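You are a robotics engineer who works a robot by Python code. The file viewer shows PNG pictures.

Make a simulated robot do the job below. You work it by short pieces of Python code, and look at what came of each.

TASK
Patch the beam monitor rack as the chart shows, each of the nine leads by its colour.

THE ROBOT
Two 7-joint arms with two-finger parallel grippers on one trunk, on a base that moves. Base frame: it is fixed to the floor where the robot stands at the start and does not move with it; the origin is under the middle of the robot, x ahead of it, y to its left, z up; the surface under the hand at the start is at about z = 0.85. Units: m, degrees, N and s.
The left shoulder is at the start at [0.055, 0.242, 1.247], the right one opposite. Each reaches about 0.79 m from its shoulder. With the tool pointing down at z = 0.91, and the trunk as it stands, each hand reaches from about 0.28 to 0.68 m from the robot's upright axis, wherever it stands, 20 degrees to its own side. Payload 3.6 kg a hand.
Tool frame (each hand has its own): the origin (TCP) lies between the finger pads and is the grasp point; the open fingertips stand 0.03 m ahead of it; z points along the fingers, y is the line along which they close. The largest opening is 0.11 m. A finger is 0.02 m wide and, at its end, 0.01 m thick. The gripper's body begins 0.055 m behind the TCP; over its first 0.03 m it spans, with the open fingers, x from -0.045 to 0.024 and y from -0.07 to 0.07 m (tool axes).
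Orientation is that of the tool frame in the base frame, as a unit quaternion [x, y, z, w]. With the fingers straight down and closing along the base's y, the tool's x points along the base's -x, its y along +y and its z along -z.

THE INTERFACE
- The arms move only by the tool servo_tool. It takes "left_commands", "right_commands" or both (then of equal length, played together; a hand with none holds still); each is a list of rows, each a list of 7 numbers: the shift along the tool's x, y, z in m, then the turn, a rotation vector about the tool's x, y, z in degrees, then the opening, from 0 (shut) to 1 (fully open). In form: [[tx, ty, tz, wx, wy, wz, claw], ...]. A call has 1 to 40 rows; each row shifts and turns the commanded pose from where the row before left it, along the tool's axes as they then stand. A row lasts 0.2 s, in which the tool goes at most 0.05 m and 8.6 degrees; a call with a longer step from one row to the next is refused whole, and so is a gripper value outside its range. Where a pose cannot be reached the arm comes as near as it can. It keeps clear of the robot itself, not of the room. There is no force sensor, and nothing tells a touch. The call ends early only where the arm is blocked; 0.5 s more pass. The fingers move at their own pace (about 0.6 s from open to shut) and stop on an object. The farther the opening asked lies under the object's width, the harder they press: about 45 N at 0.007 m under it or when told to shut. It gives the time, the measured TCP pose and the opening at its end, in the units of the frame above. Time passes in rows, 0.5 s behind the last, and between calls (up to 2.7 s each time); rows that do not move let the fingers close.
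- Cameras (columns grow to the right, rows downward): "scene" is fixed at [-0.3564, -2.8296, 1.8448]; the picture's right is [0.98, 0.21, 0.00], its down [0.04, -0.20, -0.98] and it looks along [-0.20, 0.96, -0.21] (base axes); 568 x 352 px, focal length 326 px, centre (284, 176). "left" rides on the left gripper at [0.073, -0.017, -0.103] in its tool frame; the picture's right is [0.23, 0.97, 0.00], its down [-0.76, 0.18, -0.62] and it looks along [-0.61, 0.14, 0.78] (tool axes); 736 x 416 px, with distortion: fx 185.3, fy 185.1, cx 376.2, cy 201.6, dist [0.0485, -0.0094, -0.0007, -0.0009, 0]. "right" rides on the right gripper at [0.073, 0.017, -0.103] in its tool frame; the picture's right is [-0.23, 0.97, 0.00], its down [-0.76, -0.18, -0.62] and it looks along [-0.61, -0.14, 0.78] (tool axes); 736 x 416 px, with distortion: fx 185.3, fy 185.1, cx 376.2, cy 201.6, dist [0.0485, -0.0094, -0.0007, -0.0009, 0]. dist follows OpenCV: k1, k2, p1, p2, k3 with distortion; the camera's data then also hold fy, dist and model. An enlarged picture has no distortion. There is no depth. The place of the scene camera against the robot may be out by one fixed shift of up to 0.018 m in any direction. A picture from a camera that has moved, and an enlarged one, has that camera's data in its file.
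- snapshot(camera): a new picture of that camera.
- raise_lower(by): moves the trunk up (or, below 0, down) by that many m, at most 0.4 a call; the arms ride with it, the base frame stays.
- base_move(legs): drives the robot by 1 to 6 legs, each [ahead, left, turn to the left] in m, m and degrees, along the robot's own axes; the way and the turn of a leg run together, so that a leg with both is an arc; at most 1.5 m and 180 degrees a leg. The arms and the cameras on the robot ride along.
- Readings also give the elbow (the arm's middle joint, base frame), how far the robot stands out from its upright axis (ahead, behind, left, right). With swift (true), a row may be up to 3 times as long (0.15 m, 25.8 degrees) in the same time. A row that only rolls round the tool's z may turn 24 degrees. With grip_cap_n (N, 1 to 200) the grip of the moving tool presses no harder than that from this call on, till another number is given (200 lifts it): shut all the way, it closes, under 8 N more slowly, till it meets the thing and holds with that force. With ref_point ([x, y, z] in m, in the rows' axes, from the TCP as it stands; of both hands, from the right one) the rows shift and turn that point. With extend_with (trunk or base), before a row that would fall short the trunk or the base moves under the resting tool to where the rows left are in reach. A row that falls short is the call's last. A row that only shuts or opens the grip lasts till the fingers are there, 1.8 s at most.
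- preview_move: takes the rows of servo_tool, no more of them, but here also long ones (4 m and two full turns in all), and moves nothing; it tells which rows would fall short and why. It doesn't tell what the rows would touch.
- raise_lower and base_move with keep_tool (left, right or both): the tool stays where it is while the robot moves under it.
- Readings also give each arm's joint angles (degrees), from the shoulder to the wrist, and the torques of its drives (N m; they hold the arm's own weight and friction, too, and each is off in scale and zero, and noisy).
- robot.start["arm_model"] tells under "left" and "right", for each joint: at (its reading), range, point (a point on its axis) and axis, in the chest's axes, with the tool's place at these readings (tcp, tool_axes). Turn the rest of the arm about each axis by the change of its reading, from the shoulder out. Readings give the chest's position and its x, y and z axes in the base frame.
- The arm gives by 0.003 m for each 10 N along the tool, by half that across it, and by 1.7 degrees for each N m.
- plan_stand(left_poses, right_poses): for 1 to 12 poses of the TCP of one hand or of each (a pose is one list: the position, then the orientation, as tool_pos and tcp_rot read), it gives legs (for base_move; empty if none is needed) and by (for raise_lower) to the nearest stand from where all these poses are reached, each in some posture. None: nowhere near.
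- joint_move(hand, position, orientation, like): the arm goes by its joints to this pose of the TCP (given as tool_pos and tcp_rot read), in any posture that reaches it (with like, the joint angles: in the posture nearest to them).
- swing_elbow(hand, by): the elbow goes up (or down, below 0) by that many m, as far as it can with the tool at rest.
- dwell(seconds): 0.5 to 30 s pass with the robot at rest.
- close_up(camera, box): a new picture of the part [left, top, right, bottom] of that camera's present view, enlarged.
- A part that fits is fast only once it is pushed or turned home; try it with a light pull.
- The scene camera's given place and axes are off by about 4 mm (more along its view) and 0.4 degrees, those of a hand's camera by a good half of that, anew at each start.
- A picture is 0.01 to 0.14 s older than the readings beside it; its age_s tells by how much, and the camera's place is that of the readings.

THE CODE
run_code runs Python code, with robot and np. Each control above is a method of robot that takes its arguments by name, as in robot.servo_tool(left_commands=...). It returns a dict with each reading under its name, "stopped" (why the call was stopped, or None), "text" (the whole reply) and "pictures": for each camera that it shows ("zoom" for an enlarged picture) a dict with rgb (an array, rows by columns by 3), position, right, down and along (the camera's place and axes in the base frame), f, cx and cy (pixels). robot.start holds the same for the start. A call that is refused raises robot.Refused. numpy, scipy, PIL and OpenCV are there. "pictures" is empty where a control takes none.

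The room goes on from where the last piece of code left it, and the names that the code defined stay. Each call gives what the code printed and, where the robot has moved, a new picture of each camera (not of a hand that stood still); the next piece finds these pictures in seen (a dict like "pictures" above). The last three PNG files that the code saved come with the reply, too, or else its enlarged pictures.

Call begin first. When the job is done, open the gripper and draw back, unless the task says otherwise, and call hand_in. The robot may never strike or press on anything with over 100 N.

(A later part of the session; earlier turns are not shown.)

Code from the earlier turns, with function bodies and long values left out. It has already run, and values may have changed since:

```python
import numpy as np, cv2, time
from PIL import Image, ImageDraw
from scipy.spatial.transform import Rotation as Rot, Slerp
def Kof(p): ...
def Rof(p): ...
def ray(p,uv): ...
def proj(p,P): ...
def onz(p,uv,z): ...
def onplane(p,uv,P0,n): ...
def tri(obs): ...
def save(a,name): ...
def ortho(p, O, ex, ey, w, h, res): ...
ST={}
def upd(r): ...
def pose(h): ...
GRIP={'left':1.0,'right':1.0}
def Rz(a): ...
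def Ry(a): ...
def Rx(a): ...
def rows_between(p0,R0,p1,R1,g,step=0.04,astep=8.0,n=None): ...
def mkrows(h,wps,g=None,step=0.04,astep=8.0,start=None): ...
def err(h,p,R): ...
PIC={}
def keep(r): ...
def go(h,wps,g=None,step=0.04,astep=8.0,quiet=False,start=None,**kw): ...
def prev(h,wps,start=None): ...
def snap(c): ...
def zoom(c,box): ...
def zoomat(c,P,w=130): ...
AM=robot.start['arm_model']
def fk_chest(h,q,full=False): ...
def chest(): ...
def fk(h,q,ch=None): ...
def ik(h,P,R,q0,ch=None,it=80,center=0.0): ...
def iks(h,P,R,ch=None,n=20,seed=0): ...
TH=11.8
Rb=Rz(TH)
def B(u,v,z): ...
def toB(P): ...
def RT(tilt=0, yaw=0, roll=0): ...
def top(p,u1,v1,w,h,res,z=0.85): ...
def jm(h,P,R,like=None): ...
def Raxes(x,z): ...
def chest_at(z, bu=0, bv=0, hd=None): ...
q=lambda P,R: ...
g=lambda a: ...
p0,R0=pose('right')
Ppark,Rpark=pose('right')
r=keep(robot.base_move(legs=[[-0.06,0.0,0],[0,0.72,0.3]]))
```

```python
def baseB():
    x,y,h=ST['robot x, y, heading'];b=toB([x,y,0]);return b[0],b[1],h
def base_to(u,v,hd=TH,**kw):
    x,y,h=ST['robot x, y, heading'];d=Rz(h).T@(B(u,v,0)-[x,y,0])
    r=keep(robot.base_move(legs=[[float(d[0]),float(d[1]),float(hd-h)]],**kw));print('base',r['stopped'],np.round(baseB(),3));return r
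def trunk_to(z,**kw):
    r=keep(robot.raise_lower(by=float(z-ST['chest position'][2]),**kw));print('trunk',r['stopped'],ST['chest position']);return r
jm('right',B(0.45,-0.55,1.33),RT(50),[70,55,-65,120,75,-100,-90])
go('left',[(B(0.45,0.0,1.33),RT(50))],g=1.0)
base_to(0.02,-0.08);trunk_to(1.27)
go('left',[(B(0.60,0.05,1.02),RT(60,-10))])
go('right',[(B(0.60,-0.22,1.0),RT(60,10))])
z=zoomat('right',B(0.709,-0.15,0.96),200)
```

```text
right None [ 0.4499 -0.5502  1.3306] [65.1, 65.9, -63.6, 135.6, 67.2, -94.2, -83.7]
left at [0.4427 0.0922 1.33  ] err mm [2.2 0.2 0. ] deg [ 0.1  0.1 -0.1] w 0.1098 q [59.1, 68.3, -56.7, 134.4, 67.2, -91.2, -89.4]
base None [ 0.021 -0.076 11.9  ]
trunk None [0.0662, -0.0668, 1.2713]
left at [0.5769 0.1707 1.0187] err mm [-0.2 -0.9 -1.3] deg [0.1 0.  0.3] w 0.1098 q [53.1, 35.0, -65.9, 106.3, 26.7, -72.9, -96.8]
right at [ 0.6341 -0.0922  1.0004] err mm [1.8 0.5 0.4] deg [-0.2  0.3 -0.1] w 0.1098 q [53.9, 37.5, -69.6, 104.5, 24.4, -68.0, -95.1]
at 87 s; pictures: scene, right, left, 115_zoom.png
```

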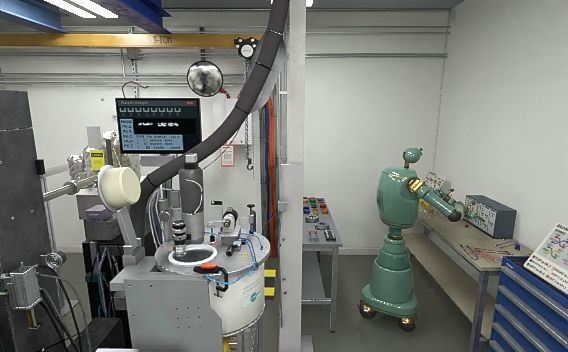

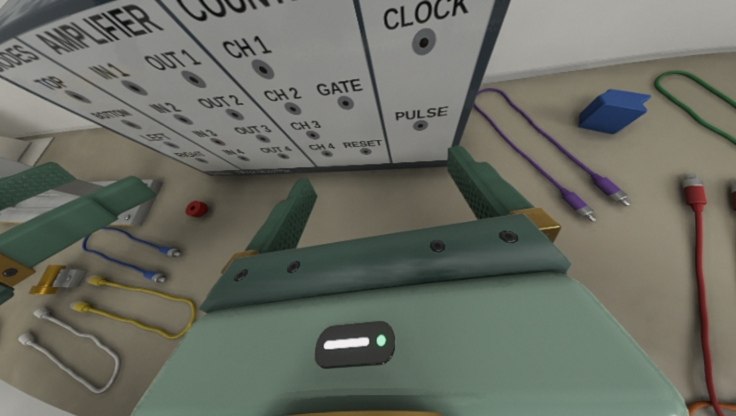

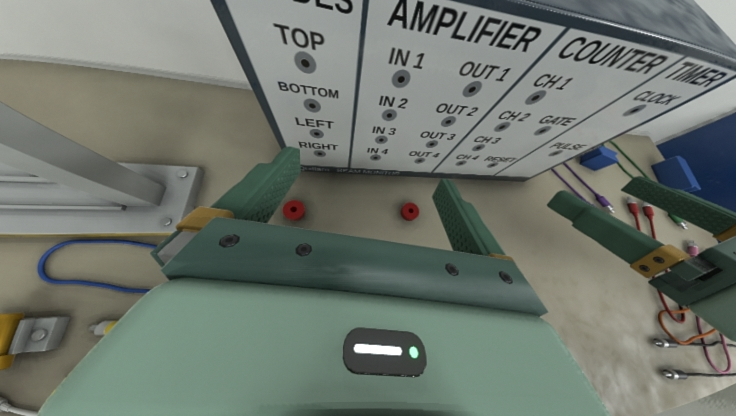

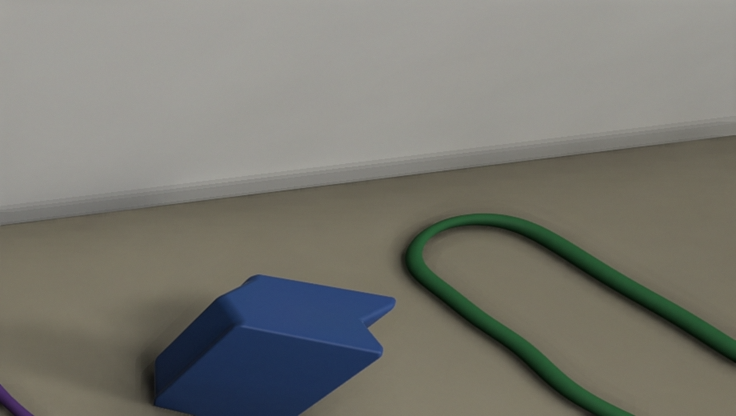

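```python
def zoomat(c,P,w=130,fresh=True):
    p=snap(c) if fresh else PIC[c]
    uv=proj(p,P); W,H=(568,352) if c=='scene' else (736,416)
    h=w*H/W
    x0=np.clip(uv[0]-w/2,0,W-w);y0=np.clip(uv[1]-h/2,0,H-h)
    return zoom(c,[x0,y0,x0+w,y0+h])
UF=0.709
def face(p,v0=0.16,z0=1.09,w=940,h=480,res=0.0005,u=None):
    return ortho(p,B(UF if u is None else u,v0,z0),B(0,-1,0),[0,0,-1],w,h,res)
snap('left');snap('right')
zl=zoom('left',[270,10,620,208]);zr=zoom('right',[130,0,480,198])
save(np.vstack([face(zl),face(zr)]),'a.png')
z=zoomat('right',B(UF,-0.25,1.022),90);save(z['rgb'],'b.png')
```

```text
at 87 s; pictures: a.png, b.png
```

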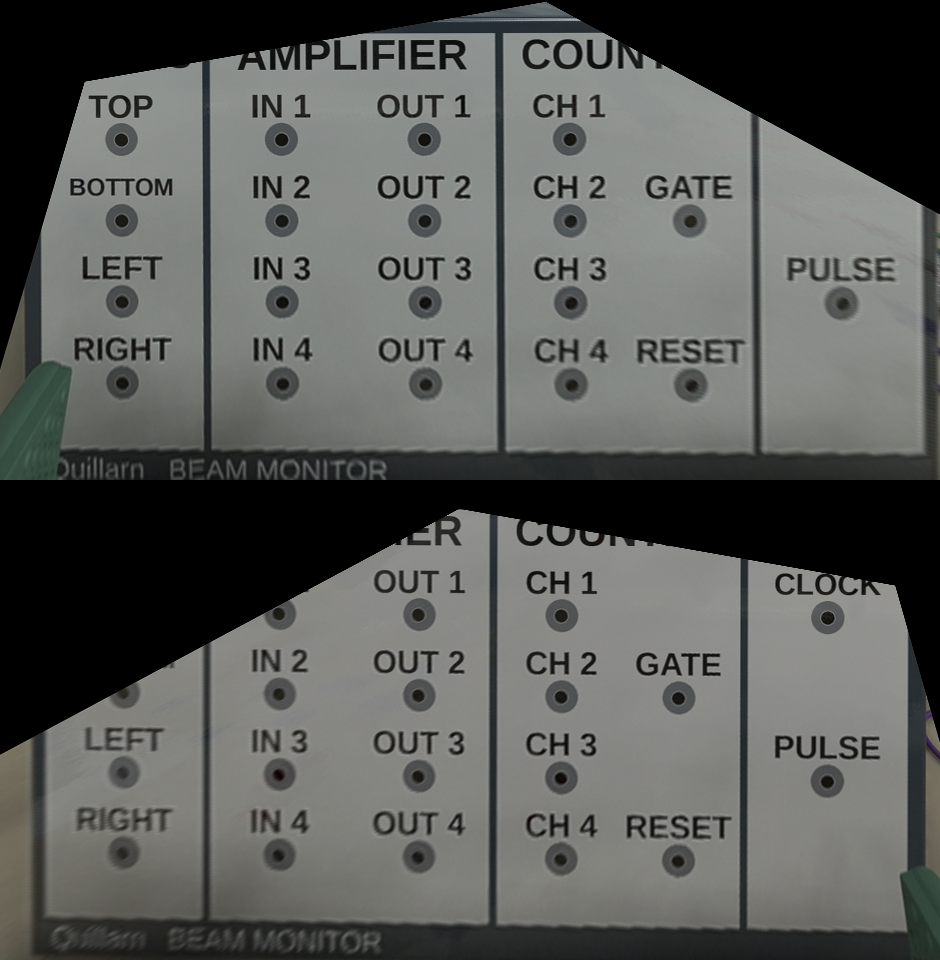

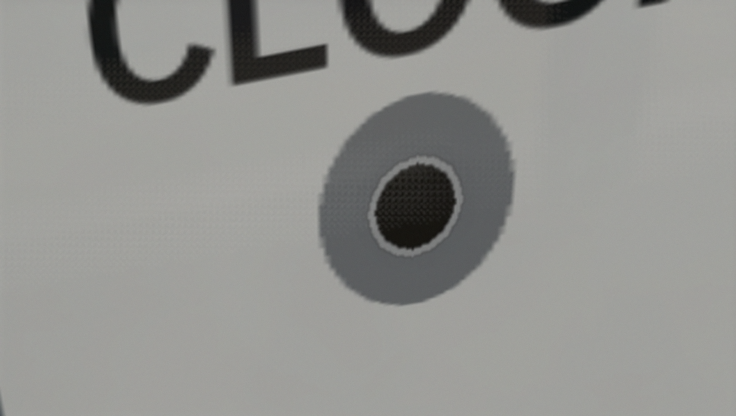

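```python
src=r'''
from scipy.optimize import least_squares
NAMES=[['TOP','BOTTOM','LEFT','RIGHT'],['IN1','IN2','IN3','IN4'],['OUT1','OUT2','OUT3','OUT4'],['CH1','CH2','CH3','CH4'],[None,'GATE',None,'RESET'],['CLOCK',None,'PULSE',None]]
IDX={n:(c,r) for c,col in enumerate(NAMES) for r,n in enumerate(col) if n}
def mk_tpl(res=0.0005):
    n=int(0.0095/res);s=8
    y,x=np.mgrid[-(2*n+1)*s//2:(2*n+1)*s//2,-(2*n+1)*s//2:(2*n+1)*s//2];r=np.hypot(x+.5,y+.5)/s*res
    t=np.where(r<0.0032,25,np.where(r<0.0039,120,np.where(r<0.008,90,160))).astype(np.float32)
    return cv2.GaussianBlur(cv2.resize(t,(2*n+1,2*n+1),interpolation=cv2.INTER_AREA),(0,0),1.2)
TPL=mk_tpl()
def find_sockets(p,SOCK,search=0.008,thr=0.85,names=None):
    out={};res=0.0005;n=TPL.shape[0]//2;m=int(search/res);N=n+m
    ex=B(0,-1,0);ey=np.array([0,0,-1.])
    for k,P in SOCK.items():
        if names is not None and k not in names: continue
        c=(P-p['position'])@Rof(p).T
        if c[2]<0.02: continue
        uv=proj(p,P)
        if not(5<uv[0]<731 and 5<uv[1]<411): continue
        a=ortho(p,P-N*res*ex-N*res*ey,ex,ey,2*N+1,2*N+1,res)
        g=cv2.cvtColor(a,cv2.COLOR_RGB2GRAY).astype(np.float32)
        s=cv2.matchTemplate(g,TPL,cv2.TM_CCOEFF_NORMED);j,i=np.unravel_index(s.argmax(),s.shape)
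        if s[j,i]<thr or i in(0,2*m) or j in(0,2*m): continue
        if (a[j:j+2*n+1,i:i+2*n+1].max(2)==0).mean()>0.01: continue
        di=0.5*(s[j,i-1]-s[j,i+1])/(s[j,i-1]-2*s[j,i]+s[j,i+1]);dj=0.5*(s[j-1,i]-s[j+1,i])/(s[j-1,i]-2*s[j,i]+s[j+1,i])
        X=P+(i+di-m)*res*ex+(j+dj-m)*res*ey
        out[k]=(proj(p,X),float(s[j,i]))
    return out
def boxfor(p,Ps,pad=15,minw=123):
    uv=proj(p,Ps).reshape(-1,2);uv=np.clip(uv,[0,0],[736,416])
    lo=uv.min(0)-pad;hi=uv.max(0)+pad;c=(lo+hi)/2
    w=min(736,max(hi[0]-lo[0],(hi[1]-lo[1])*736/416,minw));h=w*416/736
    x0=np.clip(c[0]-w/2,0,736-w);y0=np.clip(c[1]-h/2,0,416-h)
    return [x0,y0,x0+w,y0+h]
'''
open('lib4.py','w').write(src); exec(src)
cols=[0.099,0.020,-0.051,-0.123,-0.182,-0.256];rows=[1.0215,0.981,0.9405,0.900]
SOCK={k:B(UF,cols[c],rows[r]) for k,(c,r) in IDX.items()}
VIEWS=[]
def calview(h):
    p=snap(h);z=zoom(h,boxfor(p,np.array(list(SOCK.values()))))
    f=find_sockets(z,SOCK);P,R=pose(h)
    VIEWS.append(dict(h=h,p=z,f=f,P=P,R=R,q=ST[h+'_joint angles'],ch=chest()))
    print(h,len(f),np.round(np.mean([v[1] for v in f.values()]),2),R.T@(z['position']-P))
calview('left');calview('right')
for P,R in [((0.55,0.08,1.0),RT(80,-15)),((0.58,0.12,0.96),RT(70,-25,25)),((0.58,0.03,0.97),RT(70,0,-25)),((0.65,0.05,0.96),RT(52,0)),((0.64,0.08,0.92),RT(60,0)),((0.5,0.02,1.05),RT(60,0,0)),((0.60,0.16,1.0),RT(70,-40,0)),((0.56,0.0,0.97),RT(85,10,10))]:
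    go('left',[(B(*P),R)],quiet=True);calview('left')
go('left',[(B(0.50,0.15,1.08),RT(60))])
for P,R in [((0.55,-0.22,1.0),RT(80,15)),((0.58,-0.26,0.96),RT(70,25,-25)),((0.58,-0.17,0.97),RT(70,0,25)),((0.65,-0.19,0.96),RT(52,0)),((0.64,-0.22,0.92),RT(60,0)),((0.5,-0.16,1.05),RT(60,0,0)),((0.60,-0.30,1.0),RT(70,40,0)),((0.56,-0.14,0.97),RT(85,-10,-10))]:
    go('right',[(B(*P),R)],quiet=True);calview('right')
go('right',[(B(0.50,-0.3,1.08),RT(60))])
save(np.zeros((8,8,3)),'a.png')
```

```text
left 19 0.97 [ 0.0703 -0.0141 -0.1021]
right 19 0.98 [ 0.0725  0.0175 -0.1032]
left 20 0.97 [ 0.0734 -0.0152 -0.1024]
left 11 0.98 [ 0.0731 -0.0178 -0.1042]
left 17 0.97 [ 0.072  -0.018  -0.1031]
left 17 0.96 [ 0.0717 -0.0165 -0.1016]
left 11 0.96 [ 0.0714 -0.0174 -0.104 ]
left 20 0.97 [ 0.0722 -0.0157 -0.1023]
left 20 0.97 [ 0.0727 -0.0152 -0.1032]
left 18 0.97 [ 0.0722 -0.0166 -0.1021]
left at [0.46   0.2514 1.0784] err mm [ 1.2  2.3 -1.6] deg [ 0.  -0.1  0.4] w 0.1098 q [12.1, 6.0, -6.3, 135.5, 28.6, -99.0, -140.7]
right 20 0.98 [ 0.0732  0.0172 -0.1029]
right 12 0.98 [ 0.0715  0.0159 -0.1024]
right 17 0.98 [ 0.0723  0.0171 -0.1016]
right 17 0.97 [ 0.0723  0.0174 -0.1035]
right 13 0.97 [ 0.0723  0.0181 -0.1027]
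right 20 0.98 [ 0.0717  0.0172 -0.1026]
right 20 0.97 [ 0.0717  0.0157 -0.1028]
right 20 0.98 [ 0.0735  0.0169 -0.1029]
right at [ 0.5508 -0.1914  1.0796] err mm [ 0.   0.  -0.4] deg [-0.3 -0.1 -0. ] w 0.1098 q [12.9, 8.7, -9.0, 135.6, 29.0, -100.3, -136.7]
at 117 s; pictures: scene, right, left, a.png
```

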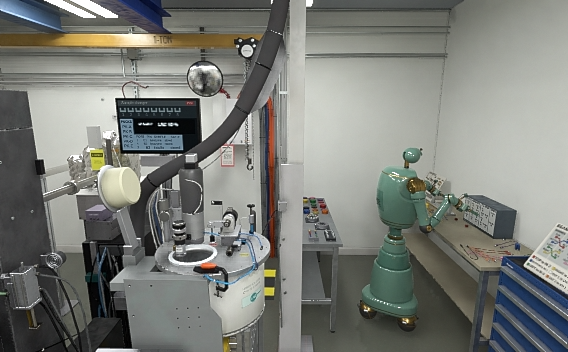

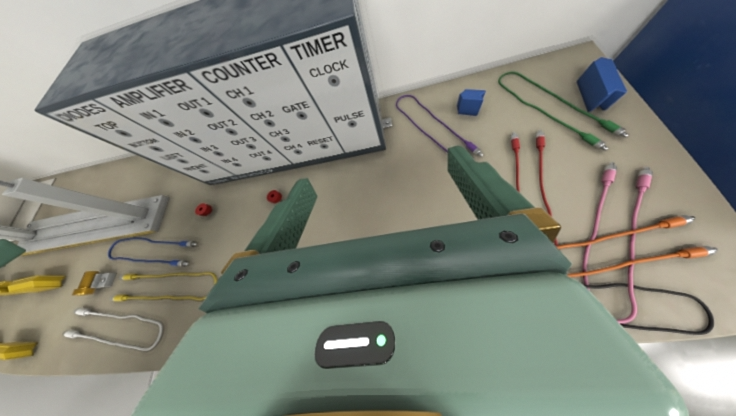

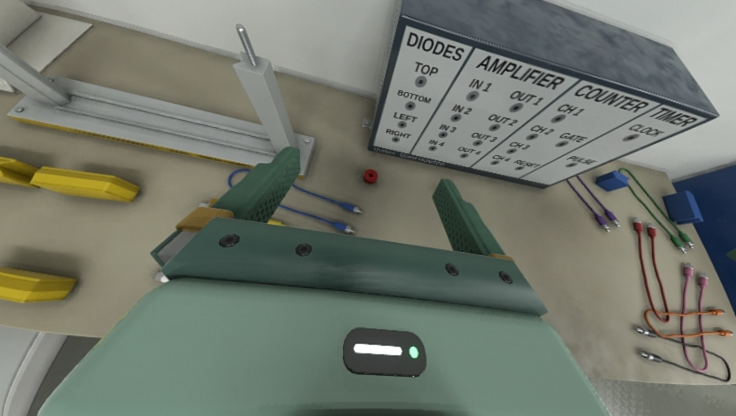

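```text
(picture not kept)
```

```python
r=robot.snapshot(camera='left');print(r.keys(),r['text'])
src=r'''
MT={'left':np.array([0.073,-0.017,-0.103]),'right':np.array([0.073,0.017,-0.103])}
def _mr(s):
    al=np.array([-0.6063,-s*0.1426,0.7823]);ri=np.array([-s*0.2277,0.9737,0.0]);al/=np.linalg.norm(al);ri-=al*(ri@al);ri/=np.linalg.norm(ri)
    return np.array([ri,np.cross(al,ri),al])
MR={'left':_mr(-1),'right':_mr(1)}   # rows: cam axes in tool frame
def orthon(M):
    U,s,Vt=np.linalg.svd(M);return U@Vt
def tcp_of(p,h):
    R=orthon(Rof(p)).T@MR[h]; return p['position']-R@MT[h],R
def cam_at(p,h,P,R,cal):
    # camera model for a TCP pose with the fitted mount
    q=dict(p);Rc=R@Rot.from_rotvec(cal[3:]).as_matrix()@MR[h].T
    q['position']=P+R@(MT[h]+cal[:3]);q['right'],q['down'],q['along']=Rc.T;return q
'''
open('lib5.py','w').write(src); exec(src)
def unpack(x):
    u0,yaw,lean=x[0:3];cv=x[3:9];rz=x[9:13]
    S={k:B(u0+yaw*(cv[c]+0.08)+lean*(rz[r]-0.96),cv[c],rz[r]) for k,(c,r) in IDX.items()}
    return S,{'left':x[13:19],'right':x[19:25]},x[25:].reshape(-1,6)
T0=[tcp_of(V['p'],V['h']) for V in VIEWS]
def res(x):
    S,cal,d=unpack(x);out=[]
    for V,(P,R),e in zip(VIEWS,T0,d):
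        c=cam_at(V['p'],V['h'],P+e[:3],Rot.from_rotvec(e[3:]).as_matrix()@R,cal[V['h']])
        ks=list(V['f']);uv=proj(c,np.array([S[k] for k in ks]))
        out.append(((uv-np.array([V['f'][k][0] for k in ks]))/0.3).ravel())
        out.append(np.r_[e[:3]/0.0007,e[3:]/0.003])
    for h in cal: out.append(np.r_[cal[h][:3]/0.002,cal[h][3:]/0.004])
    return np.concatenate(out)
x0=np.r_[UF,0,0,cols,rows,np.zeros(12+6*len(VIEWS))]
sol=least_squares(res,x0,x_scale=0.001,loss='soft_l1')
S,CAL,d=unpack(sol.x);print(sol.x[:13].round(5));print(CAL);print((d*1000).round(1));print(np.std(sol.fun))
C=np.linalg.inv(sol.jac.T@sol.jac);print(np.sqrt(np.diag(C))[:25]*1000)
```

```text
dict_keys(['stopped', 'text', 'taken', 'pictures']) taken
[ 0.7076  0.0098 -0.0012  0.0973  0.0183 -0.0518 -0.1229 -0.1809 -0.254   1.0256  0.9856  0.9455  0.9055]
{'left': array([ 0.0029,  0.003 , -0.0001, -0.001 ,  0.0026,  0.0057]), 'right': array([ 0.0021,  0.0004, -0.0019, -0.001 ,  0.001 , -0.0002])}
[[ 0.4  1.5  0.8  0.5  0.4 -0.3]
 [ 0.4  0.2 -0.8 -1.8  0.2  0.2]
 [-0.5  0.7 -0.6 -0.4 -0.6  0.6]
 [ 0.2 -1.1 -0.4 -1.3 -0.3 -0.7]
 [-0.3 -0.3 -0.1  0.4  0.9 -0.4]
 [-0.9  0.3  0.2  0.5  0.2  0.2]
 [ 1.4 -0.3  0.4  0.2 -0.4 -0.9]
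 [ 0.2  0.3 -0.1  0.   0.5  1. ]
 [-0.  -0.2  0.  -0.2 -0.8 -1. ]
 [ 0.3 -0.5 -0.2  1.3  0.8 -0. ]
 [ 0.   0.2 -0.3  0.4  0.3  0.2]
 [-0.3 -0.6  0.3  0.3 -1.3 -0.7]
 [ 0.  -0.6 -0.1  0.1 -0.2 -0.5]
 [-0.   0.7 -0.1 -0.6  1.   0.9]
 [-0.3  0.5 -0.7  1.   0.7 -1.2]
 [-0.3 -0.1  0.8  0.5  0.6  0.7]
 [ 0.4  0.2  1.   0.3 -0.9  1.2]
 [-0.2 -0.3  0.3  0.7 -1.5 -0.4]]
0.3736753572138077
[0.6029 1.7903 1.725  0.7107 0.6065 0.5564 0.5589 0.6006 0.6918 0.8659 0.8394 0.824  0.8204 0.8683 0.7812 0.9332 1.8288 1.8583 1.2664 0.841  0.7307 0.9437
 1.8345 1.7924 1.2161]
at 117 s; pictures: none, as the robot has not moved
```

```python
import pickle
SOCK=S
pickle.dump((SOCK,CAL),open('cal.pkl','wb'))
src=r'''
def cor(p,h):
    P,R=tcp_of(p,h);q=cam_at(p,h,P,R,CAL[h]);q['P']=P;q['R']=R;q['h']=h;return q
def csnap(h): return cor(snap(h),h)
def czoom(h,box): return cor(zoom(h,box),h)
def czoomat(h,Ps,pad=15,minw=123):
    p=csnap(h);return czoom(h,boxfor(p,np.array(Ps),pad,minw))
def locate(z,names=None,thr=0.9,verbose=False):
    h=z['h'];f=find_sockets(z,SOCK,0.005,thr,names)
    ks=list(f)
    if len(ks)<1: print('no sockets');return z
    X=np.array([SOCK[k] for k in ks]);U=np.array([f[k][0] for k in ks])
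    sg=0.00015*z['f']/np.linalg.norm(X-z['position'],axis=1)
    def res(e):
        c=cam_at(z,h,z['P']+e[:3],Rot.from_rotvec(e[3:]).as_matrix()@z['R'],CAL[h])
        return np.r_[((proj(c,X).reshape(-1,2)-U)/sg[:,None]).ravel(),e[:3]/0.0007,e[3:]/0.0012]
    s=least_squares(res,np.zeros(6),x_scale=0.001,loss='soft_l1');e=s.x
    P=z['P']+e[:3];R=Rot.from_rotvec(e[3:]).as_matrix()@z['R']
    q=cam_at(z,h,P,R,CAL[h]);q['P']=P;q['R']=R;q['n']=len(ks)
    if verbose: print(h,len(ks),(e*1000).round(1),np.std(s.fun[:-6]).round(2))
    return q
def grid(a,u1,v1,res,step=0.05):
    im=Image.fromarray(a);d=ImageDraw.Draw(im);H,W=a.shape[:2]
    for v in np.arange(np.floor(v1/step)*step,v1-W*res,-step):
        x=(v1-v)/res;d.line([(x,0),(x,8)],fill=(255,255,0));d.text((x+2,8),'%.2f'%v,fill=(255,255,0))
        for u in np.arange(np.floor(u1/step)*step,u1-H*res,-step):
            y=(u1-u)/res;d.line([(x-3,y),(x+3,y)],fill=(0,255,255));d.line([(x,y-3),(x,y+3)],fill=(0,255,255))
    for u in np.arange(np.floor(u1/step)*step,u1-H*res,-step):
        y=(u1-u)/res;d.text((2,y-5),'%.2f'%u,fill=(255,255,0))
    return np.array(im)
ZP=0.857
def topview(h,u0,u1,v0,v1,res=0.0005,z=None,name='a.png'):
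    z=ZP if z is None else z
    c=czoomat(h,[B(u,v,z) for u in(u0,u1) for v in(v0,v1)],5)
    a=top(c,u1,v1,int((v1-v0)/res),int((u1-u0)/res),res,z)
    if name: save(grid(a,u1,v1,res),name)
    return c,a
'''
open('lib6.py','w').write(src); exec(src)
go('right',[(B(0.45,-0.52,1.08),RT(35,-10))])
go('left',[(B(0.36,0.24,1.08),RT(35,10))])
c1,a=topview('right',0.33,0.88,-0.80,-0.28,0.0006,name='a.png')
c2,a=topview('left',0.33,0.72,0.0,0.50,0.0006,name='b.png')
```

```text
right at [ 0.5464 -0.417   1.0816] err mm [-0.4 -0.   1.6] deg [ 0.  -0.1  0. ] w 0.1098 q [17.0, 30.9, 23.2, 125.3, 86.3, -139.9, -118.6]
left at [0.4043 0.2709 1.0798] err mm [101.  -37.6  -0.2] deg [  4.7 -15.1  -6.2] w 0.1098 q [11.4, 0.5, 2.4, 143.9, 42.5, -123.8, -135.7]
at 119 s; pictures: scene, right, left, a.png, b.png
```

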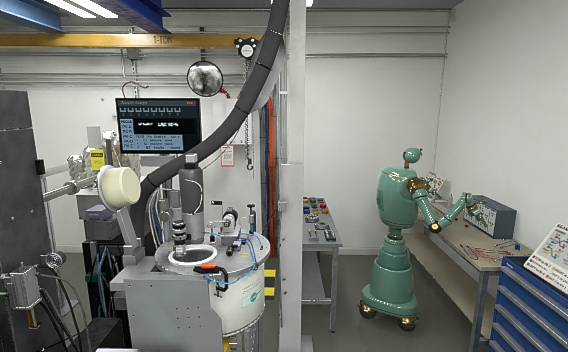

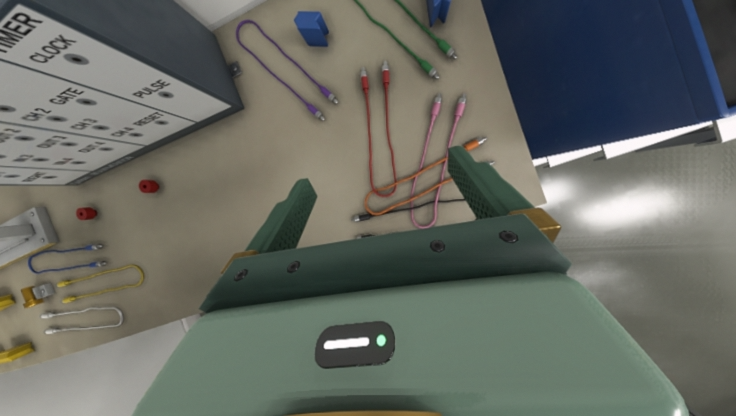

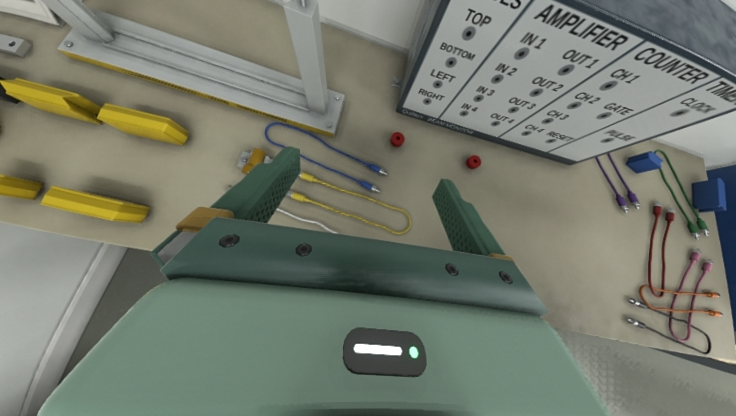

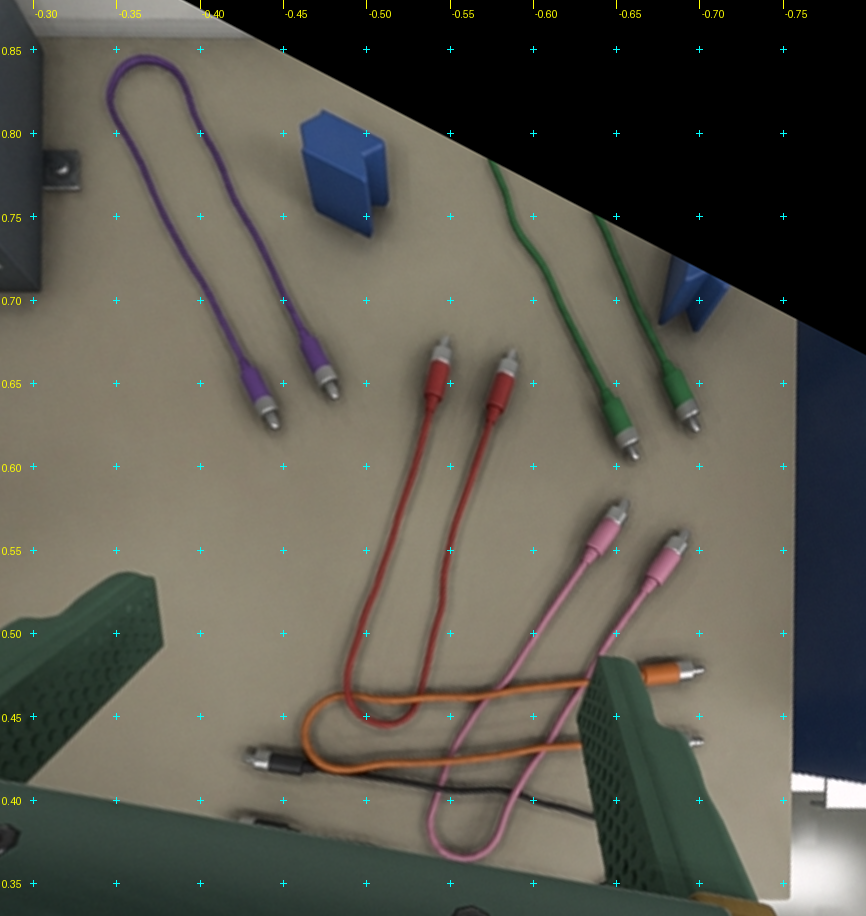

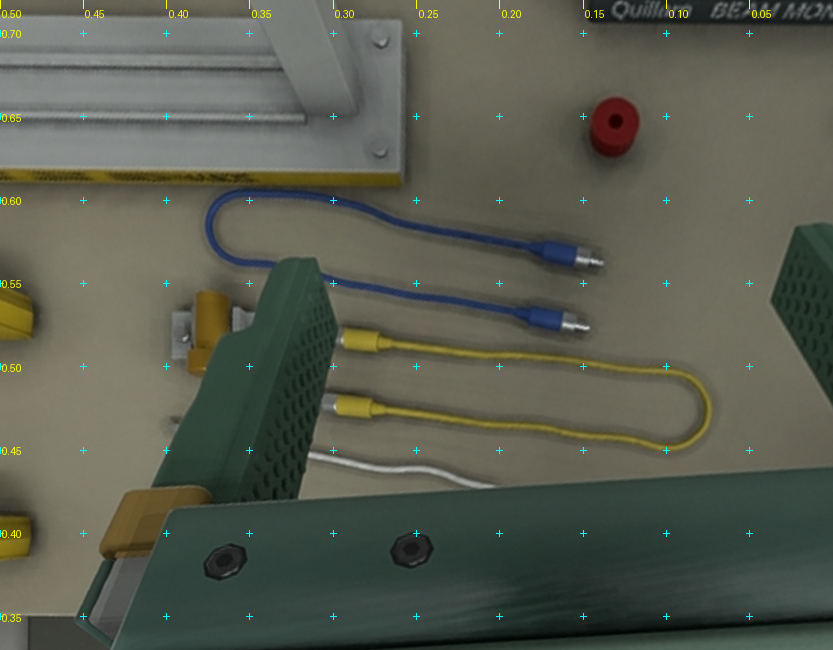

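```python
def bestq(h,P,R,ch=None,n=16,zmin=1.0,show=True):
    L=iks(h,P,R,ch=ch,n=n)
    if show:
        for o in L[:4]: print('  ',h,round(o[0]),o[1].round(0),toB(o[2]))
    return L
ch=chest_at(1.27,0.0,0.2)
for P,R in [((0.516,0.27,0.88),RT(50,87)),((0.6,0.15,0.95),RT(50,40)),((0.675,0.097,0.93),RT(50,0)),((0.675,0.018,0.96),RT(50,0))]:
    print(P);bestq('right',B(*P),R,ch)
print(ST['left_elbow'],ST['right_elbow'])
```

```text
(0.516, 0.27, 0.88)
   right 33 [ 61.  10. -83.  57. -85.  46. -77.] [ 0.3134 -0.0665  1.0981]
   right 24 [ 44.   1. -43.  57.  90. -71. 134.] [ 0.2649 -0.0272  1.0394]
   right 2 [  88.   -2. -145.   57. -138.  -32.   68.] [ 0.3576 -0.0123  1.2076]
(0.6, 0.15, 0.95)
   right 43 [  80.   27. -104.   83.   47.  -29. -124.] [ 0.3302 -0.158   1.1848]
   right 17 [  61.   27.  -76.   83. -147.   42.   12.] [ 0.2984 -0.1576  1.1141]
(0.675, 0.097, 0.93)
   right 37 [ 63.  14. -75.  63.  31. -61. -97.] [ 0.3178 -0.0914  1.1108]
(0.675, 0.018, 0.96)
   right 50 [  65.   27.  -75.   73.   38.  -60. -102.] [ 0.3064 -0.16    1.1297]
[0.0981, 0.1937, 0.9622] [0.2506, -0.447, 1.0168]
at 119 s; pictures: none, as the robot has not moved
```

```python
src=r'''
def track(h,wps,q0,ch=None,center=6):
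    # follow straight segments with my IK; returns min joint margin, min |q6|, max err, joint lists
    lo,hi=np.array(AM[h]['range']).T;q=np.array(q0,float);p,R=fk(h,q,ch)[:2];mm=999;m6=999;me=0;Q=[];elz=9
    for P1,R1 in wps:
        rv=Rot.from_matrix(R.T@R1).as_rotvec();n=max(1,int(np.linalg.norm(P1-p)/0.03),int(np.degrees(np.linalg.norm(rv))/6))
        for i in range(1,n+1):
            q,e=ik(h,p+(P1-p)*i/n,R@Rot.from_rotvec(rv*i/n).as_matrix(),q,ch,it=12)
            mm=min(mm,np.minimum(q-lo,hi-q).min());m6=min(m6,abs(q[5]));me=max(me,e)
        p,R=P1,R1;Q.append(q.round(0))
    return round(mm),round(m6),round(me,4),Q
QN=np.array([60,32,-72,95,35,-75,-95.])
'''
open('lib7.py','w').write(src); exec(src)
for h,bvs in (('left',(-0.15,-0.05,0.05)),('right',(0.2,0.3,0.4))):
  for bv in bvs:
    ch=chest_at(1.27,0.0,bv)
    q0,e=ik(h,B(0.675,0.097,0.93),RT(50),QN,ch)
    print(h,bv,track(h,[(B(0.55,0.15,1.0),RT(50,20)),(B(0.516,0.27,0.98),RT(50,87)),(B(0.516,0.27,0.88),RT(50,87))],q0,ch))
```

```text
left -0.15 (9, 59, np.float64(0.0001), [array([ 53.,  51., -65., 111.,  43., -93., -73.]), array([  46.,   33.,  -41.,   83.,   65., -155.,  -13.]), array([  47.,   32.,  -56.,   68.,   52., -127.,  -21.])])
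left -0.05 (2, 69, np.float64(0.0018), [array([  51.,   33.,  -62.,  108.,   42., -110.,  -67.]), array([  39.,    7.,  -22.,   82.,   37., -162.,  -22.]), array([  40.,   13.,  -38.,   67.,   36., -139.,  -20.])])
left 0.05 (3, 74, np.float64(0.0001), [array([  49.,   15.,  -60.,   99.,   37., -120.,  -65.]), array([  40.,   -9.,  -19.,   74.,   21., -161.,  -22.]), array([  40.,   -4.,  -32.,   57.,   22., -141.,  -18.])])
right 0.2 (2, 31, np.float64(0.29), [array([  61.,   28.,  -75.,  104.,   41.,  -76., -100.]), array([  53.,    9.,  -52.,   74.,   96.,  -74., -170.]), array([  44.,    1.,  -43.,   58.,   90.,  -71., -170.])])
right 0.3 (2, 29, np.float64(0.2936), [array([  61.,   45.,  -75.,  110.,   43.,  -64., -107.]), array([  40.,   12.,  -28.,   82.,   98.,  -98., -170.]), array([  35.,    4.,  -21.,   67.,   89.,  -92., -170.])])
right 0.4 (2, 26, np.float64(0.3039), [array([  63.,   60.,  -77.,  109.,   47.,  -47., -119.]), array([  38.,  -12.,   21.,   83.,  100., -157., -170.]), array([  32.,   -1.,    8.,   68.,   86., -119., -170.])])
at 119 s; pictures: none, as the robot has not moved
```

```python
def jmq(h,P,R,q0=None):
    q,e=ik(h,np.array(P),R,QN if q0 is None else q0);return jm(h,P,R,q)
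jmq('left',B(0.50,0.20,1.10),RT(45));jmq('right',B(0.50,-0.30,1.10),RT(45))
base_to(0.0,0.10)
go('left',[(B(0.50,0.19,0.93),RT(40,0))])
go('right',[(B(0.53,-0.02,0.93),RT(60,35))])
Pb=B(0.548,0.165,ZP)
zl=czoomat('left',[Pb],5,150);zr=czoomat('right',[Pb],5,123)
save(zl['rgb'],'a.png');save(zr['rgb'],'b.png')
save(grid(top(zl,0.59,0.21,900,850,0.0001,ZP),0.59,0.21,0.0001,0.01),'c.png')
```

```text
left None [0.4999 0.1996 1.1002] [61.2, 65.8, -59.1, 131.9, 67.4, -91.5, -89.4]
right None [ 0.4999 -0.3004  1.0994] [61.7, 54.2, -59.6, 132.3, 68.8, -105.6, -79.6]
base None [ 0.002  0.098 11.9  ]
left at [0.4491 0.29   0.9298] err mm [-1.5  1.8 -0.2] deg [ 0.2 -0.2  0.2] w 0.1098 q [51.7, 27.3, -75.1, 106.2, 43.2, -98.1, -75.5]
right at [0.5216 0.0871 0.9291] err mm [-1.3 -1.7 -0.9] deg [ 0.1 -0.2 -0.1] w 0.1098 q [45.8, 43.6, -71.9, 102.4, 19.6, -32.9, -122.6]
at 130 s; pictures: scene, right, left, a.png, b.png, c.png
```

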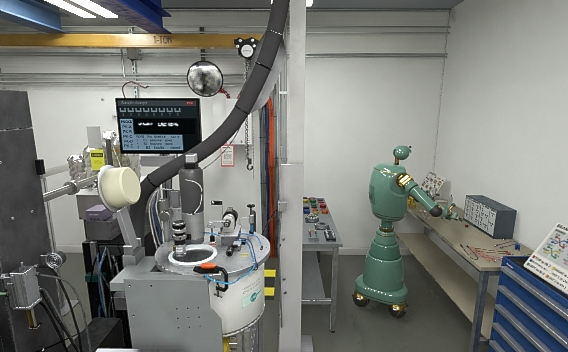

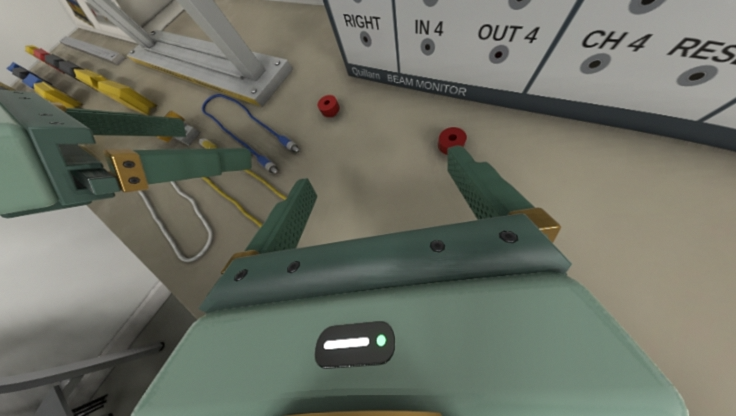

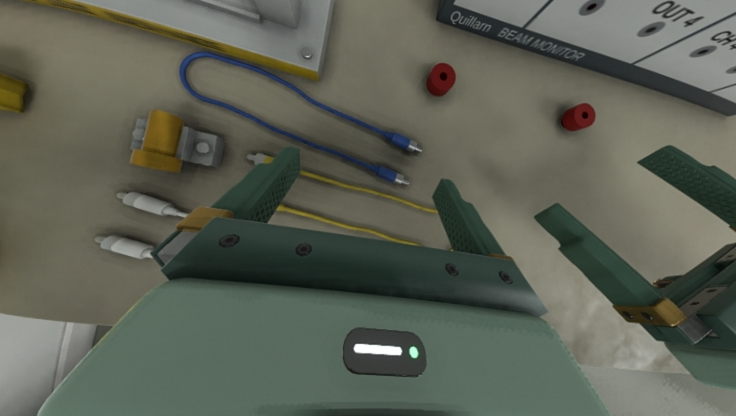

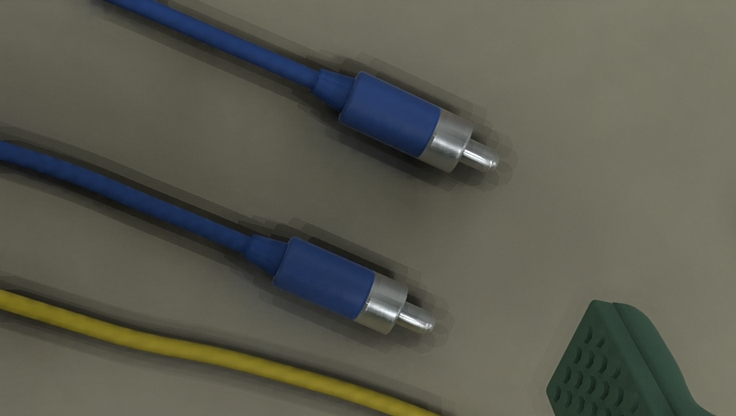

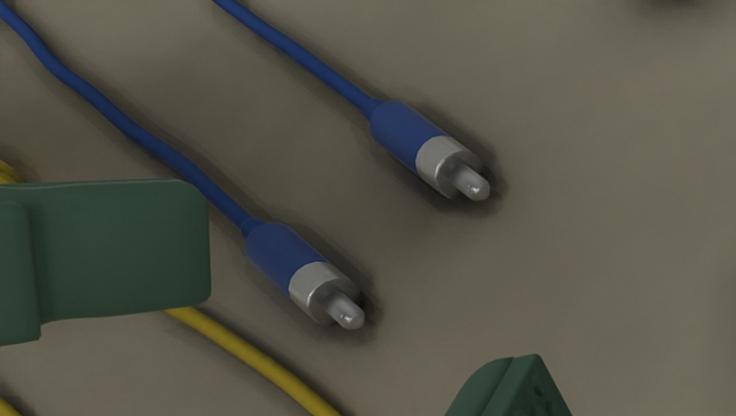

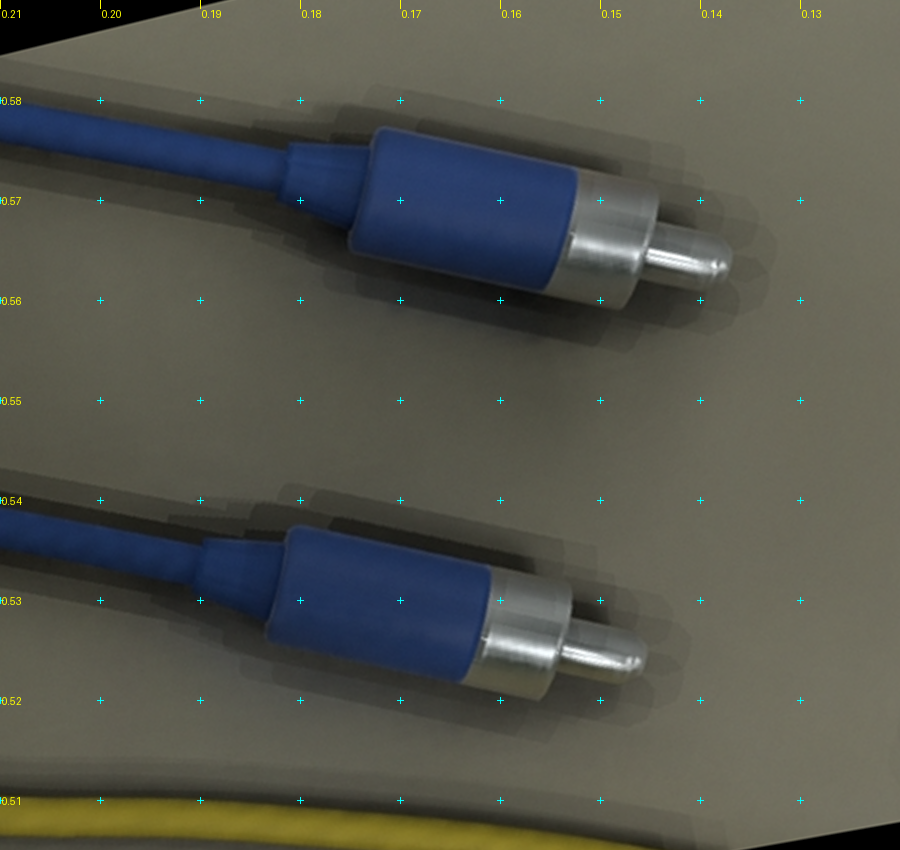

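```python
src=r'''
from scipy.ndimage import map_coordinates
PR=dict(rb=0.00625,rp=0.0028,lp=0.009,lc=0.008,lb=0.028)
def dirvec(yaw,pit):
    y,p=np.radians(yaw),np.radians(pit);return Rb@np.array([np.cos(p)*np.cos(y),np.cos(p)*np.sin(y),np.sin(p)])
def dirang(d):
    b=toB(d);return np.degrees(np.arctan2(b[1],b[0])),np.degrees(np.arcsin(np.clip(b[2],-1,1)))
def plug_pts(S,d,O):
    # S shoulder centre, d towards the pin; returns contour points and their tangents
    rb,rp,lp,lc,lb=[PR[k] for k in('rb','rp','lp','lc','lb')]
    w=O-S;wp=w-d*(w@d);D=np.linalg.norm(wp);a=wp/D;b=np.cross(d,a)
    P=[];T=[];W=[]
    for r,ss,wt in((rb,np.r_[np.linspace(-lb+.002,-lc-.001,8),np.linspace(-lc+.001,-.001,5)],1),(rp,np.linspace(.001,lp-.003,5),1)):
        c=min(r/D,0.99);sn=np.sqrt(1-c*c)
        for sg in(1,-1):
            for s in ss: P.append(S+d*s+r*(a*c+b*sn*sg));T.append(d);W.append(wt)
    def arc(s,r,angs,wt):
        for t in np.radians(angs): P.append(S+d*s+r*(a*np.cos(t)+b*np.sin(t)));T.append(-a*np.sin(t)+b*np.cos(t));W.append(wt)
    arc(-lc,rb,np.linspace(-65,65,9),1)
    arc(-0.0002,rb-0.0002,np.linspace(-70,70,8),0.6)
    if w@d>0: arc(-0.0002,rb-0.0002,np.linspace(110,250,8),0.6)
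    else: arc(-lb+0.0004,rb-0.0003,[-70,-55,55,70],0.5)
    c0=S+d*(lp-rp+0.0002);v=(O-c0)/np.linalg.norm(O-c0);e=np.cross(b,v);e*=np.sign(e@d)/np.linalg.norm(e)
    for t in np.radians([-50,-25,0,25,50]): P.append(c0+rp*(e*np.cos(t)+b*np.sin(t)));T.append(-e*np.sin(t)+b*np.cos(t));W.append(0.5)
    return np.array(P),np.array(T),np.array(W)
def hand_boxes(P,R,w):
    L=[]
    for s in(1,-1):
        L.append((P,R,np.array([-0.0108,min(s*w/2,s*(w/2+0.011)),0.003]),np.array([0.0108,max(s*w/2,s*(w/2+0.011)),0.0308])))
        L.append((P,R,np.array([-0.0125,min(s*w/2,s*(w/2+0.017)),-0.06]),np.array([0.0125,max(s*w/2,s*(w/2+0.017)),0.008])))
    L.append((P,R,np.array([-0.045,-0.072,-0.085]),np.array([0.025,0.072,-0.052])))
    return L
def visible(X,S,d,O,boxes):
    v=O-X;v/=np.linalg.norm(v,axis=1)[:,None];ok=np.ones(len(X),bool)
    for P,R,lo,hi in boxes:
        x=(X-P)@R;u=v@R;u=np.where(np.abs(u)<1e-9,1e-9,u)
        t0=(lo-x)/u;t1=(hi-x)/u;tn=np.minimum(t0,t1).max(1);tf=np.maximum(t0,t1).min(1)
        ok&=~((tf>tn)&(tf>0)&(tn<np.linalg.norm(O-X,axis=1)))
    t=np.arange(0.001,0.04,0.001);Y=X[:,None]+v[:,None]*t[None,:,None]-S;s=Y@d;r=np.linalg.norm(Y-s[...,None]*d,axis=2)
    ok&=~(((s<0)&(s>-PR['lb'])&(r<PR['rb']-0.0004))|((s>0)&(s<PR['lp'])&(r<PR['rp']-0.0004))).any(1)
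    return ok
def fit_plug(views,S,d,prior,boxes=(),ranges=(0.003,0.002,0.0012,0.0008,0.0005,0.0005),free=False):
    ims=[cv2.GaussianBlur(z['rgb'].astype(np.float32),(0,0),1.0) for z in views]
    x=np.r_[S,dirang(d)]
    for rg in ranges:
        S=x[:3];d=dirvec(*x[3:]);obs=[]
        for z,im in zip(views,ims):
            O=z['position'];X,T,W=plug_pts(S,d,O);ok=visible(X,S,d,O,boxes)
            uv=proj(z,X);t=proj(z,X+T*1e-4)-uv;t/=np.linalg.norm(t,axis=1)[:,None];n=np.c_[-t[:,1],t[:,0]]
            sc=z['f']/((S-O)@z['along']);m=max(3,int(rg*sc));k=np.arange(-m-1,m+2)
            ok&=(uv[:,0]>m+2)&(uv[:,0]<734-m)&(uv[:,1]>m+2)&(uv[:,1]<414-m)
            pr=0
            for o in(-1.5,0,1.5):
                Q=uv[:,None]+n[:,None]*k[None,:,None]+o*t[:,None]
                pr=pr+np.stack([map_coordinates(im[...,c],[Q[...,1],Q[...,0]],order=1,mode='nearest') for c in range(3)],-1)/3
            g=np.linalg.norm(pr[:,2:]-pr[:,:-2],axis=2);kk=k[1:-1]
            gs=g*np.exp(-0.5*(kk/(m*0.9))**2);j=gs.argmax(1);jj=np.clip(j,1,len(kk)-2);I=np.arange(len(j))
            den=g[I,jj-1]-2*g[I,jj]+g[I,jj+1];sub=np.clip(0.5*(g[I,jj-1]-g[I,jj+1])/np.where(den<-1e-6,den,-1e9),-.5,.5)
            E=uv+n*(kk[jj]+sub)[:,None];st=g[I,j];ok&=(st>4)&(j==jj)
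            obs.append((z,ok,E,n,W*np.clip(st/20,0.2,1),sc,len(X)))
        def res(x):
            S=x[:3];d=dirvec(*x[3:]);out=[]
            for z,ok,E,n,W,sc,N in obs:
                X,_,_=plug_pts(S,d,z['position'])
                if len(X)!=N: out.append(np.zeros(ok.sum()));continue
                out.append((((proj(z,X)-E)*n).sum(1)*W/(sc*0.00015+0.3))[ok])
            r=np.concatenate(out);r=np.sign(r)*np.sqrt(2*np.log1p(r*r/2))
            return np.r_[r,prior(S,d)]
        s=least_squares(res,x,x_scale=[1e-3]*3+[2,2],max_nfev=15);x=s.x
    info=dict(n=[int(o[1].sum()) for o in obs],obs=obs,rms=float(np.sqrt(np.mean(s.fun**2))))
    return x[:3],dirvec(*x[3:]),info
def overlay(z,S,d,boxes=(),half=0.03,size=360,extra=(),cen=None):
    O=z['position'];X,T,W=plug_pts(S,d,O);ok=visible(X,S,d,O,boxes)
    c=proj(z,S-d*0.006 if cen is None else cen);sc=z['f']/((S-O)@z['along']);k=size/(2*half*sc)
    M=np.array([[k,0,size/2-k*c[0]],[0,k,size/2-k*c[1]]]);a=cv2.warpAffine(np.ascontiguousarray(z['rgb']),M,(size,size),flags=cv2.INTER_CUBIC)
    a=np.clip(a*1.25,0,255).astype(np.uint8)
    for q in proj(z,X)[ok]: cv2.circle(a,tuple(int(round(t*16)) for t in M@np.r_[q,1]),14,(255,255,0),-1,cv2.LINE_AA,4)
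    for P in extra: cv2.circle(a,tuple(int(round(t*16)) for t in M@np.r_[proj(z,P),1]),24,(0,255,255),-1,cv2.LINE_AA,4)
    return a
def bench_prior(S,d,sz=0.0005): return np.r_[(S[2]-ZP)/sz,d[2]/0.02]
'''
open('lib8.py','w').write(src); exec(src)
zl=locate(zl,verbose=True) ; zr=locate(zr,verbose=True)
out=[]
for S0_ in (B(0.565,0.146,ZP),B(0.526,0.155,ZP)):
    S_,d_,inf=fit_plug([zl,zr],S0_,dirvec(-101,0),lambda S,d:bench_prior(S,d,0.01))
    print(toB(S_),dirang(d_),inf['n'],inf['rms'])
    out+=[overlay(zl,S_,d_,size=300,half=0.025),overlay(zr,S_,d_,size=300,half=0.025)]
save(np.hstack(out),'a.png')
```

```text
no sockets
no sockets
[0.5652 0.1463 0.8563] (np.float64(-102.59852825776426), np.float64(-0.1993389953674791)) [57, 60] 0.9350251776159851
[0.5257 0.1548 0.8562] (np.float64(-102.52424862135915), np.float64(0.12522007045303873)) [57, 56] 0.8839261819029863
at 130 s; pictures: a.png
```

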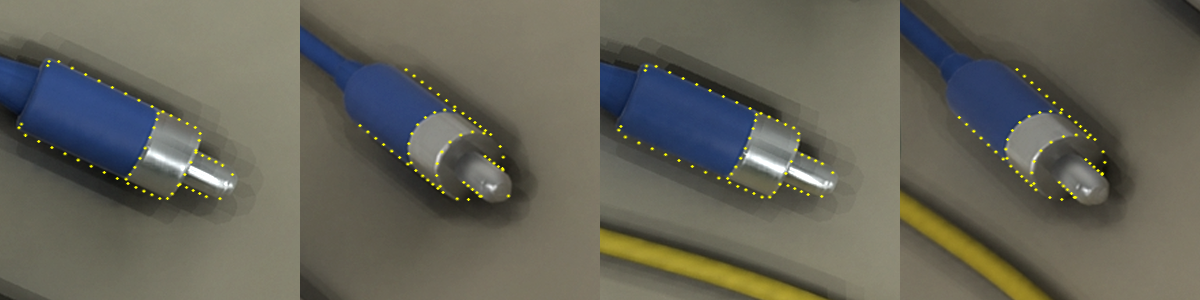

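```python
ZP=0.8563
src=r'''
def view(h,Ps,pad=5,minw=123,names=None,verbose=False):
    p=csnap(h)
    X=np.array(list(SOCK.values()));uv=proj(p,X);c=(X-p['position'])@Rof(p).T
    ok=(c[:,2]>0.02)&(uv[:,0]>0)&(uv[:,0]<736)&(uv[:,1]>0)&(uv[:,1]<260)&(np.linalg.norm(c,axis=1)<0.42)
    P,R=p['P'],p['R'];n=0
    if ok.sum()>=1:
        zz=czoom(h,boxfor(p,X[ok],20))
        if len(find_sockets(zz,SOCK,0.005,0.9,names))>=1:
            q=locate(zz,names,verbose=verbose);P,R=q['P'],q['R'];n=q['n']
    z=zoom(h,boxfor(p,np.array(Ps),pad,minw));z=cam_at(z,h,P,R,CAL[h]);z.update(P=P,R=R,h=h,n=n);return z
def rel(h,dP=(0,0,0),dR=None,n=1,g=None,R=None,**kw):
    # shift (base frame) and turn (base rotvec deg) from the commanded pose
    if g is not None: GRIP[h]=g
    if R is None: R=pose(h)[1]
    R1=R if dR is None else Rot.from_rotvec(np.radians(dR)).as_matrix()@R
    rows=rows_between(np.zeros(3),R,np.array(dP,float),R1,GRIP[h],n=n)
    r=keep(robot.servo_tool(**{h+'_commands':rows},**kw))
    if r['stopped']: print('STOPPED',r['stopped'])
    return r
def grip(h,g,n=1,**kw):
    GRIP[h]=g;r=keep(robot.servo_tool(**{h+'_commands':[[0,0,0,0,0,0,g]]*n},**kw));return ST[h+'_width']
def tq(h): return np.array(ST[h+'_joint torques'])
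def jac(h):
    p,r,pts,axs=fk(h,ST[h+'_joint angles']);return np.cross(axs,p-pts),axs
def force(h,t0):
    # rough outside force on the TCP from the change of the drive torques
    J,_=jac(h);w=1/np.array([.45,.3,.25,.15,.06,.06,.05]);return -np.linalg.lstsq(J*w[:,None],(tq(h)-t0)*w,rcond=None)[0]
'''
open('lib9.py','w').write(src); exec(src)
go('right',[(B(0.50,-0.17,1.0),RT(50,20))])
go('left',[(B(0.50,0.12,0.95),RT(50)),(B(0.55,0.03,0.92),RT(50))],g=0.26)
go('left',[(B(0.55,0.03,0.882),RT(50))],step=0.015)
t0=tq('left')
for i in range(10):
    rel('left',[0,0,-0.0008]);f=force('left',t0)
    z=view('left',[B(0.57,0.03,0.86)])
    print(i,toB(pose('left')[0]),toB(z['P']),z['n'],toB(f).round(1))
    if f[2]>4: break
rel('left',[0,0,0.04],n=2)
save(np.zeros((8,8,3)),'a.png')
```

```text
right at [ 0.5242 -0.0637  1.0009] err mm [0.  0.5 0.9] deg [-0.3  0.2 -0. ] w 0.1098 q [54.5, 68.0, -71.4, 119.4, 44.3, -48.0, -117.6]
left at [0.535  0.1399 0.921 ] err mm [ 2.8 -1.9  1. ] deg [ 0.2 -0.2  0.3] w 0.029 q [56.6, -3.8, -81.8, 70.0, 26.9, -88.5, -72.5]
left at [0.5306 0.1425 0.8811] err mm [-1.6  0.7 -0.9] deg [-0.4  0.1 -0.1] w 0.029 q [54.7, -4.2, -84.9, 64.7, 22.9, -80.9, -71.8]
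0 [0.5475 0.0313 0.8808] [0.5472 0.0315 0.8788] 2 [-0.8  0.5  0.2]
1 [0.5469 0.0312 0.8803] [0.5471 0.0312 0.8785] 1 [-0.3  0.  -0.5]
2 [0.549  0.0311 0.8795] [0.548  0.0304 0.8777] 1 [-2.1  1.   0.9]
3 [0.5479 0.0318 0.879 ] [0.5479 0.0311 0.8769] 1 [-0.4 -0.2 -0.5]
4 [0.5482 0.0312 0.8765] [0.5474 0.0315 0.8763] 1 [-1.1  0.8  0.1]
5 [0.5471 0.0325 0.8763] [0.5467 0.032  0.8761] 2 [-3.   1.2  2.3]
6 [0.5472 0.0324 0.8763] [0.5467 0.0319 0.876 ] 2 [-2.9  2.1  4.2]
at 139 s; pictures: scene, right, left, a.png
```

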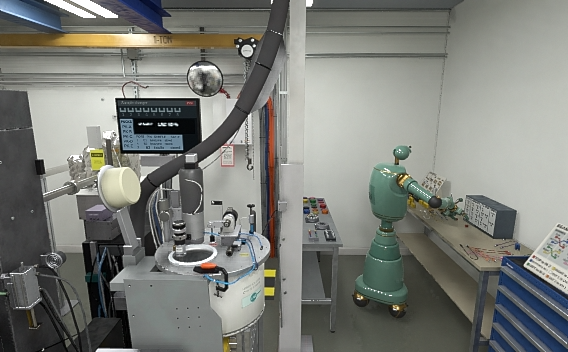

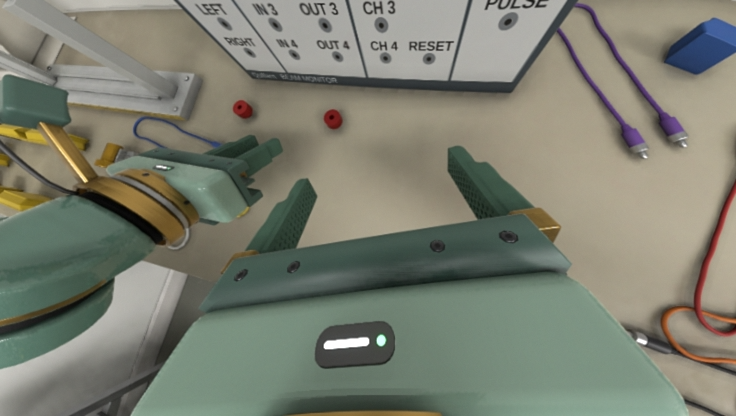

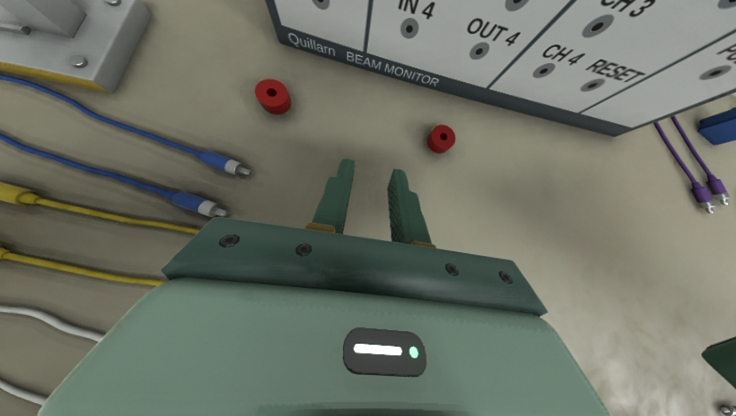

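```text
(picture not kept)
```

```python
def trk(h,wps): 
    r=track(h,wps,ST[h+'_joint angles']);print(h,'margin',r[0],'min|q6|',r[1],'err',r[2],r[3][-1]);return r
for yw in (85,-95):
    trk('left',[(B(0.52,0.15,0.98),RT(30,0)),(B(0.516,0.28,0.96),RT(0,yw/2)),(B(0.516,0.28,0.96),RT(0,yw)),(B(0.516,0.28,0.882),RT(0,yw))])
go('left',[(B(0.52,0.15,0.98),RT(30,0))])
prev('left',[(B(0.516,0.27,0.95),RT(0,85))])
```

```text
left margin 26 min|q6| 94 err 0.0001 [  51.   23.  -52.   76.   85. -115.  -19.]
left margin 2 min|q6| 94 err 0.1516 [  50.   23.  -52.   76.   85. -115. -170.]
left at [0.4791 0.2528 0.9799] err mm [ 0.8 -0.4 -0.1] deg [ 0.2 -0.2 -0.1] w 0.0288 q [57.4, 16.8, -66.3, 97.9, 63.7, -112.1, -78.2]
every row is in reach
at 140 s; pictures: scene, left
```

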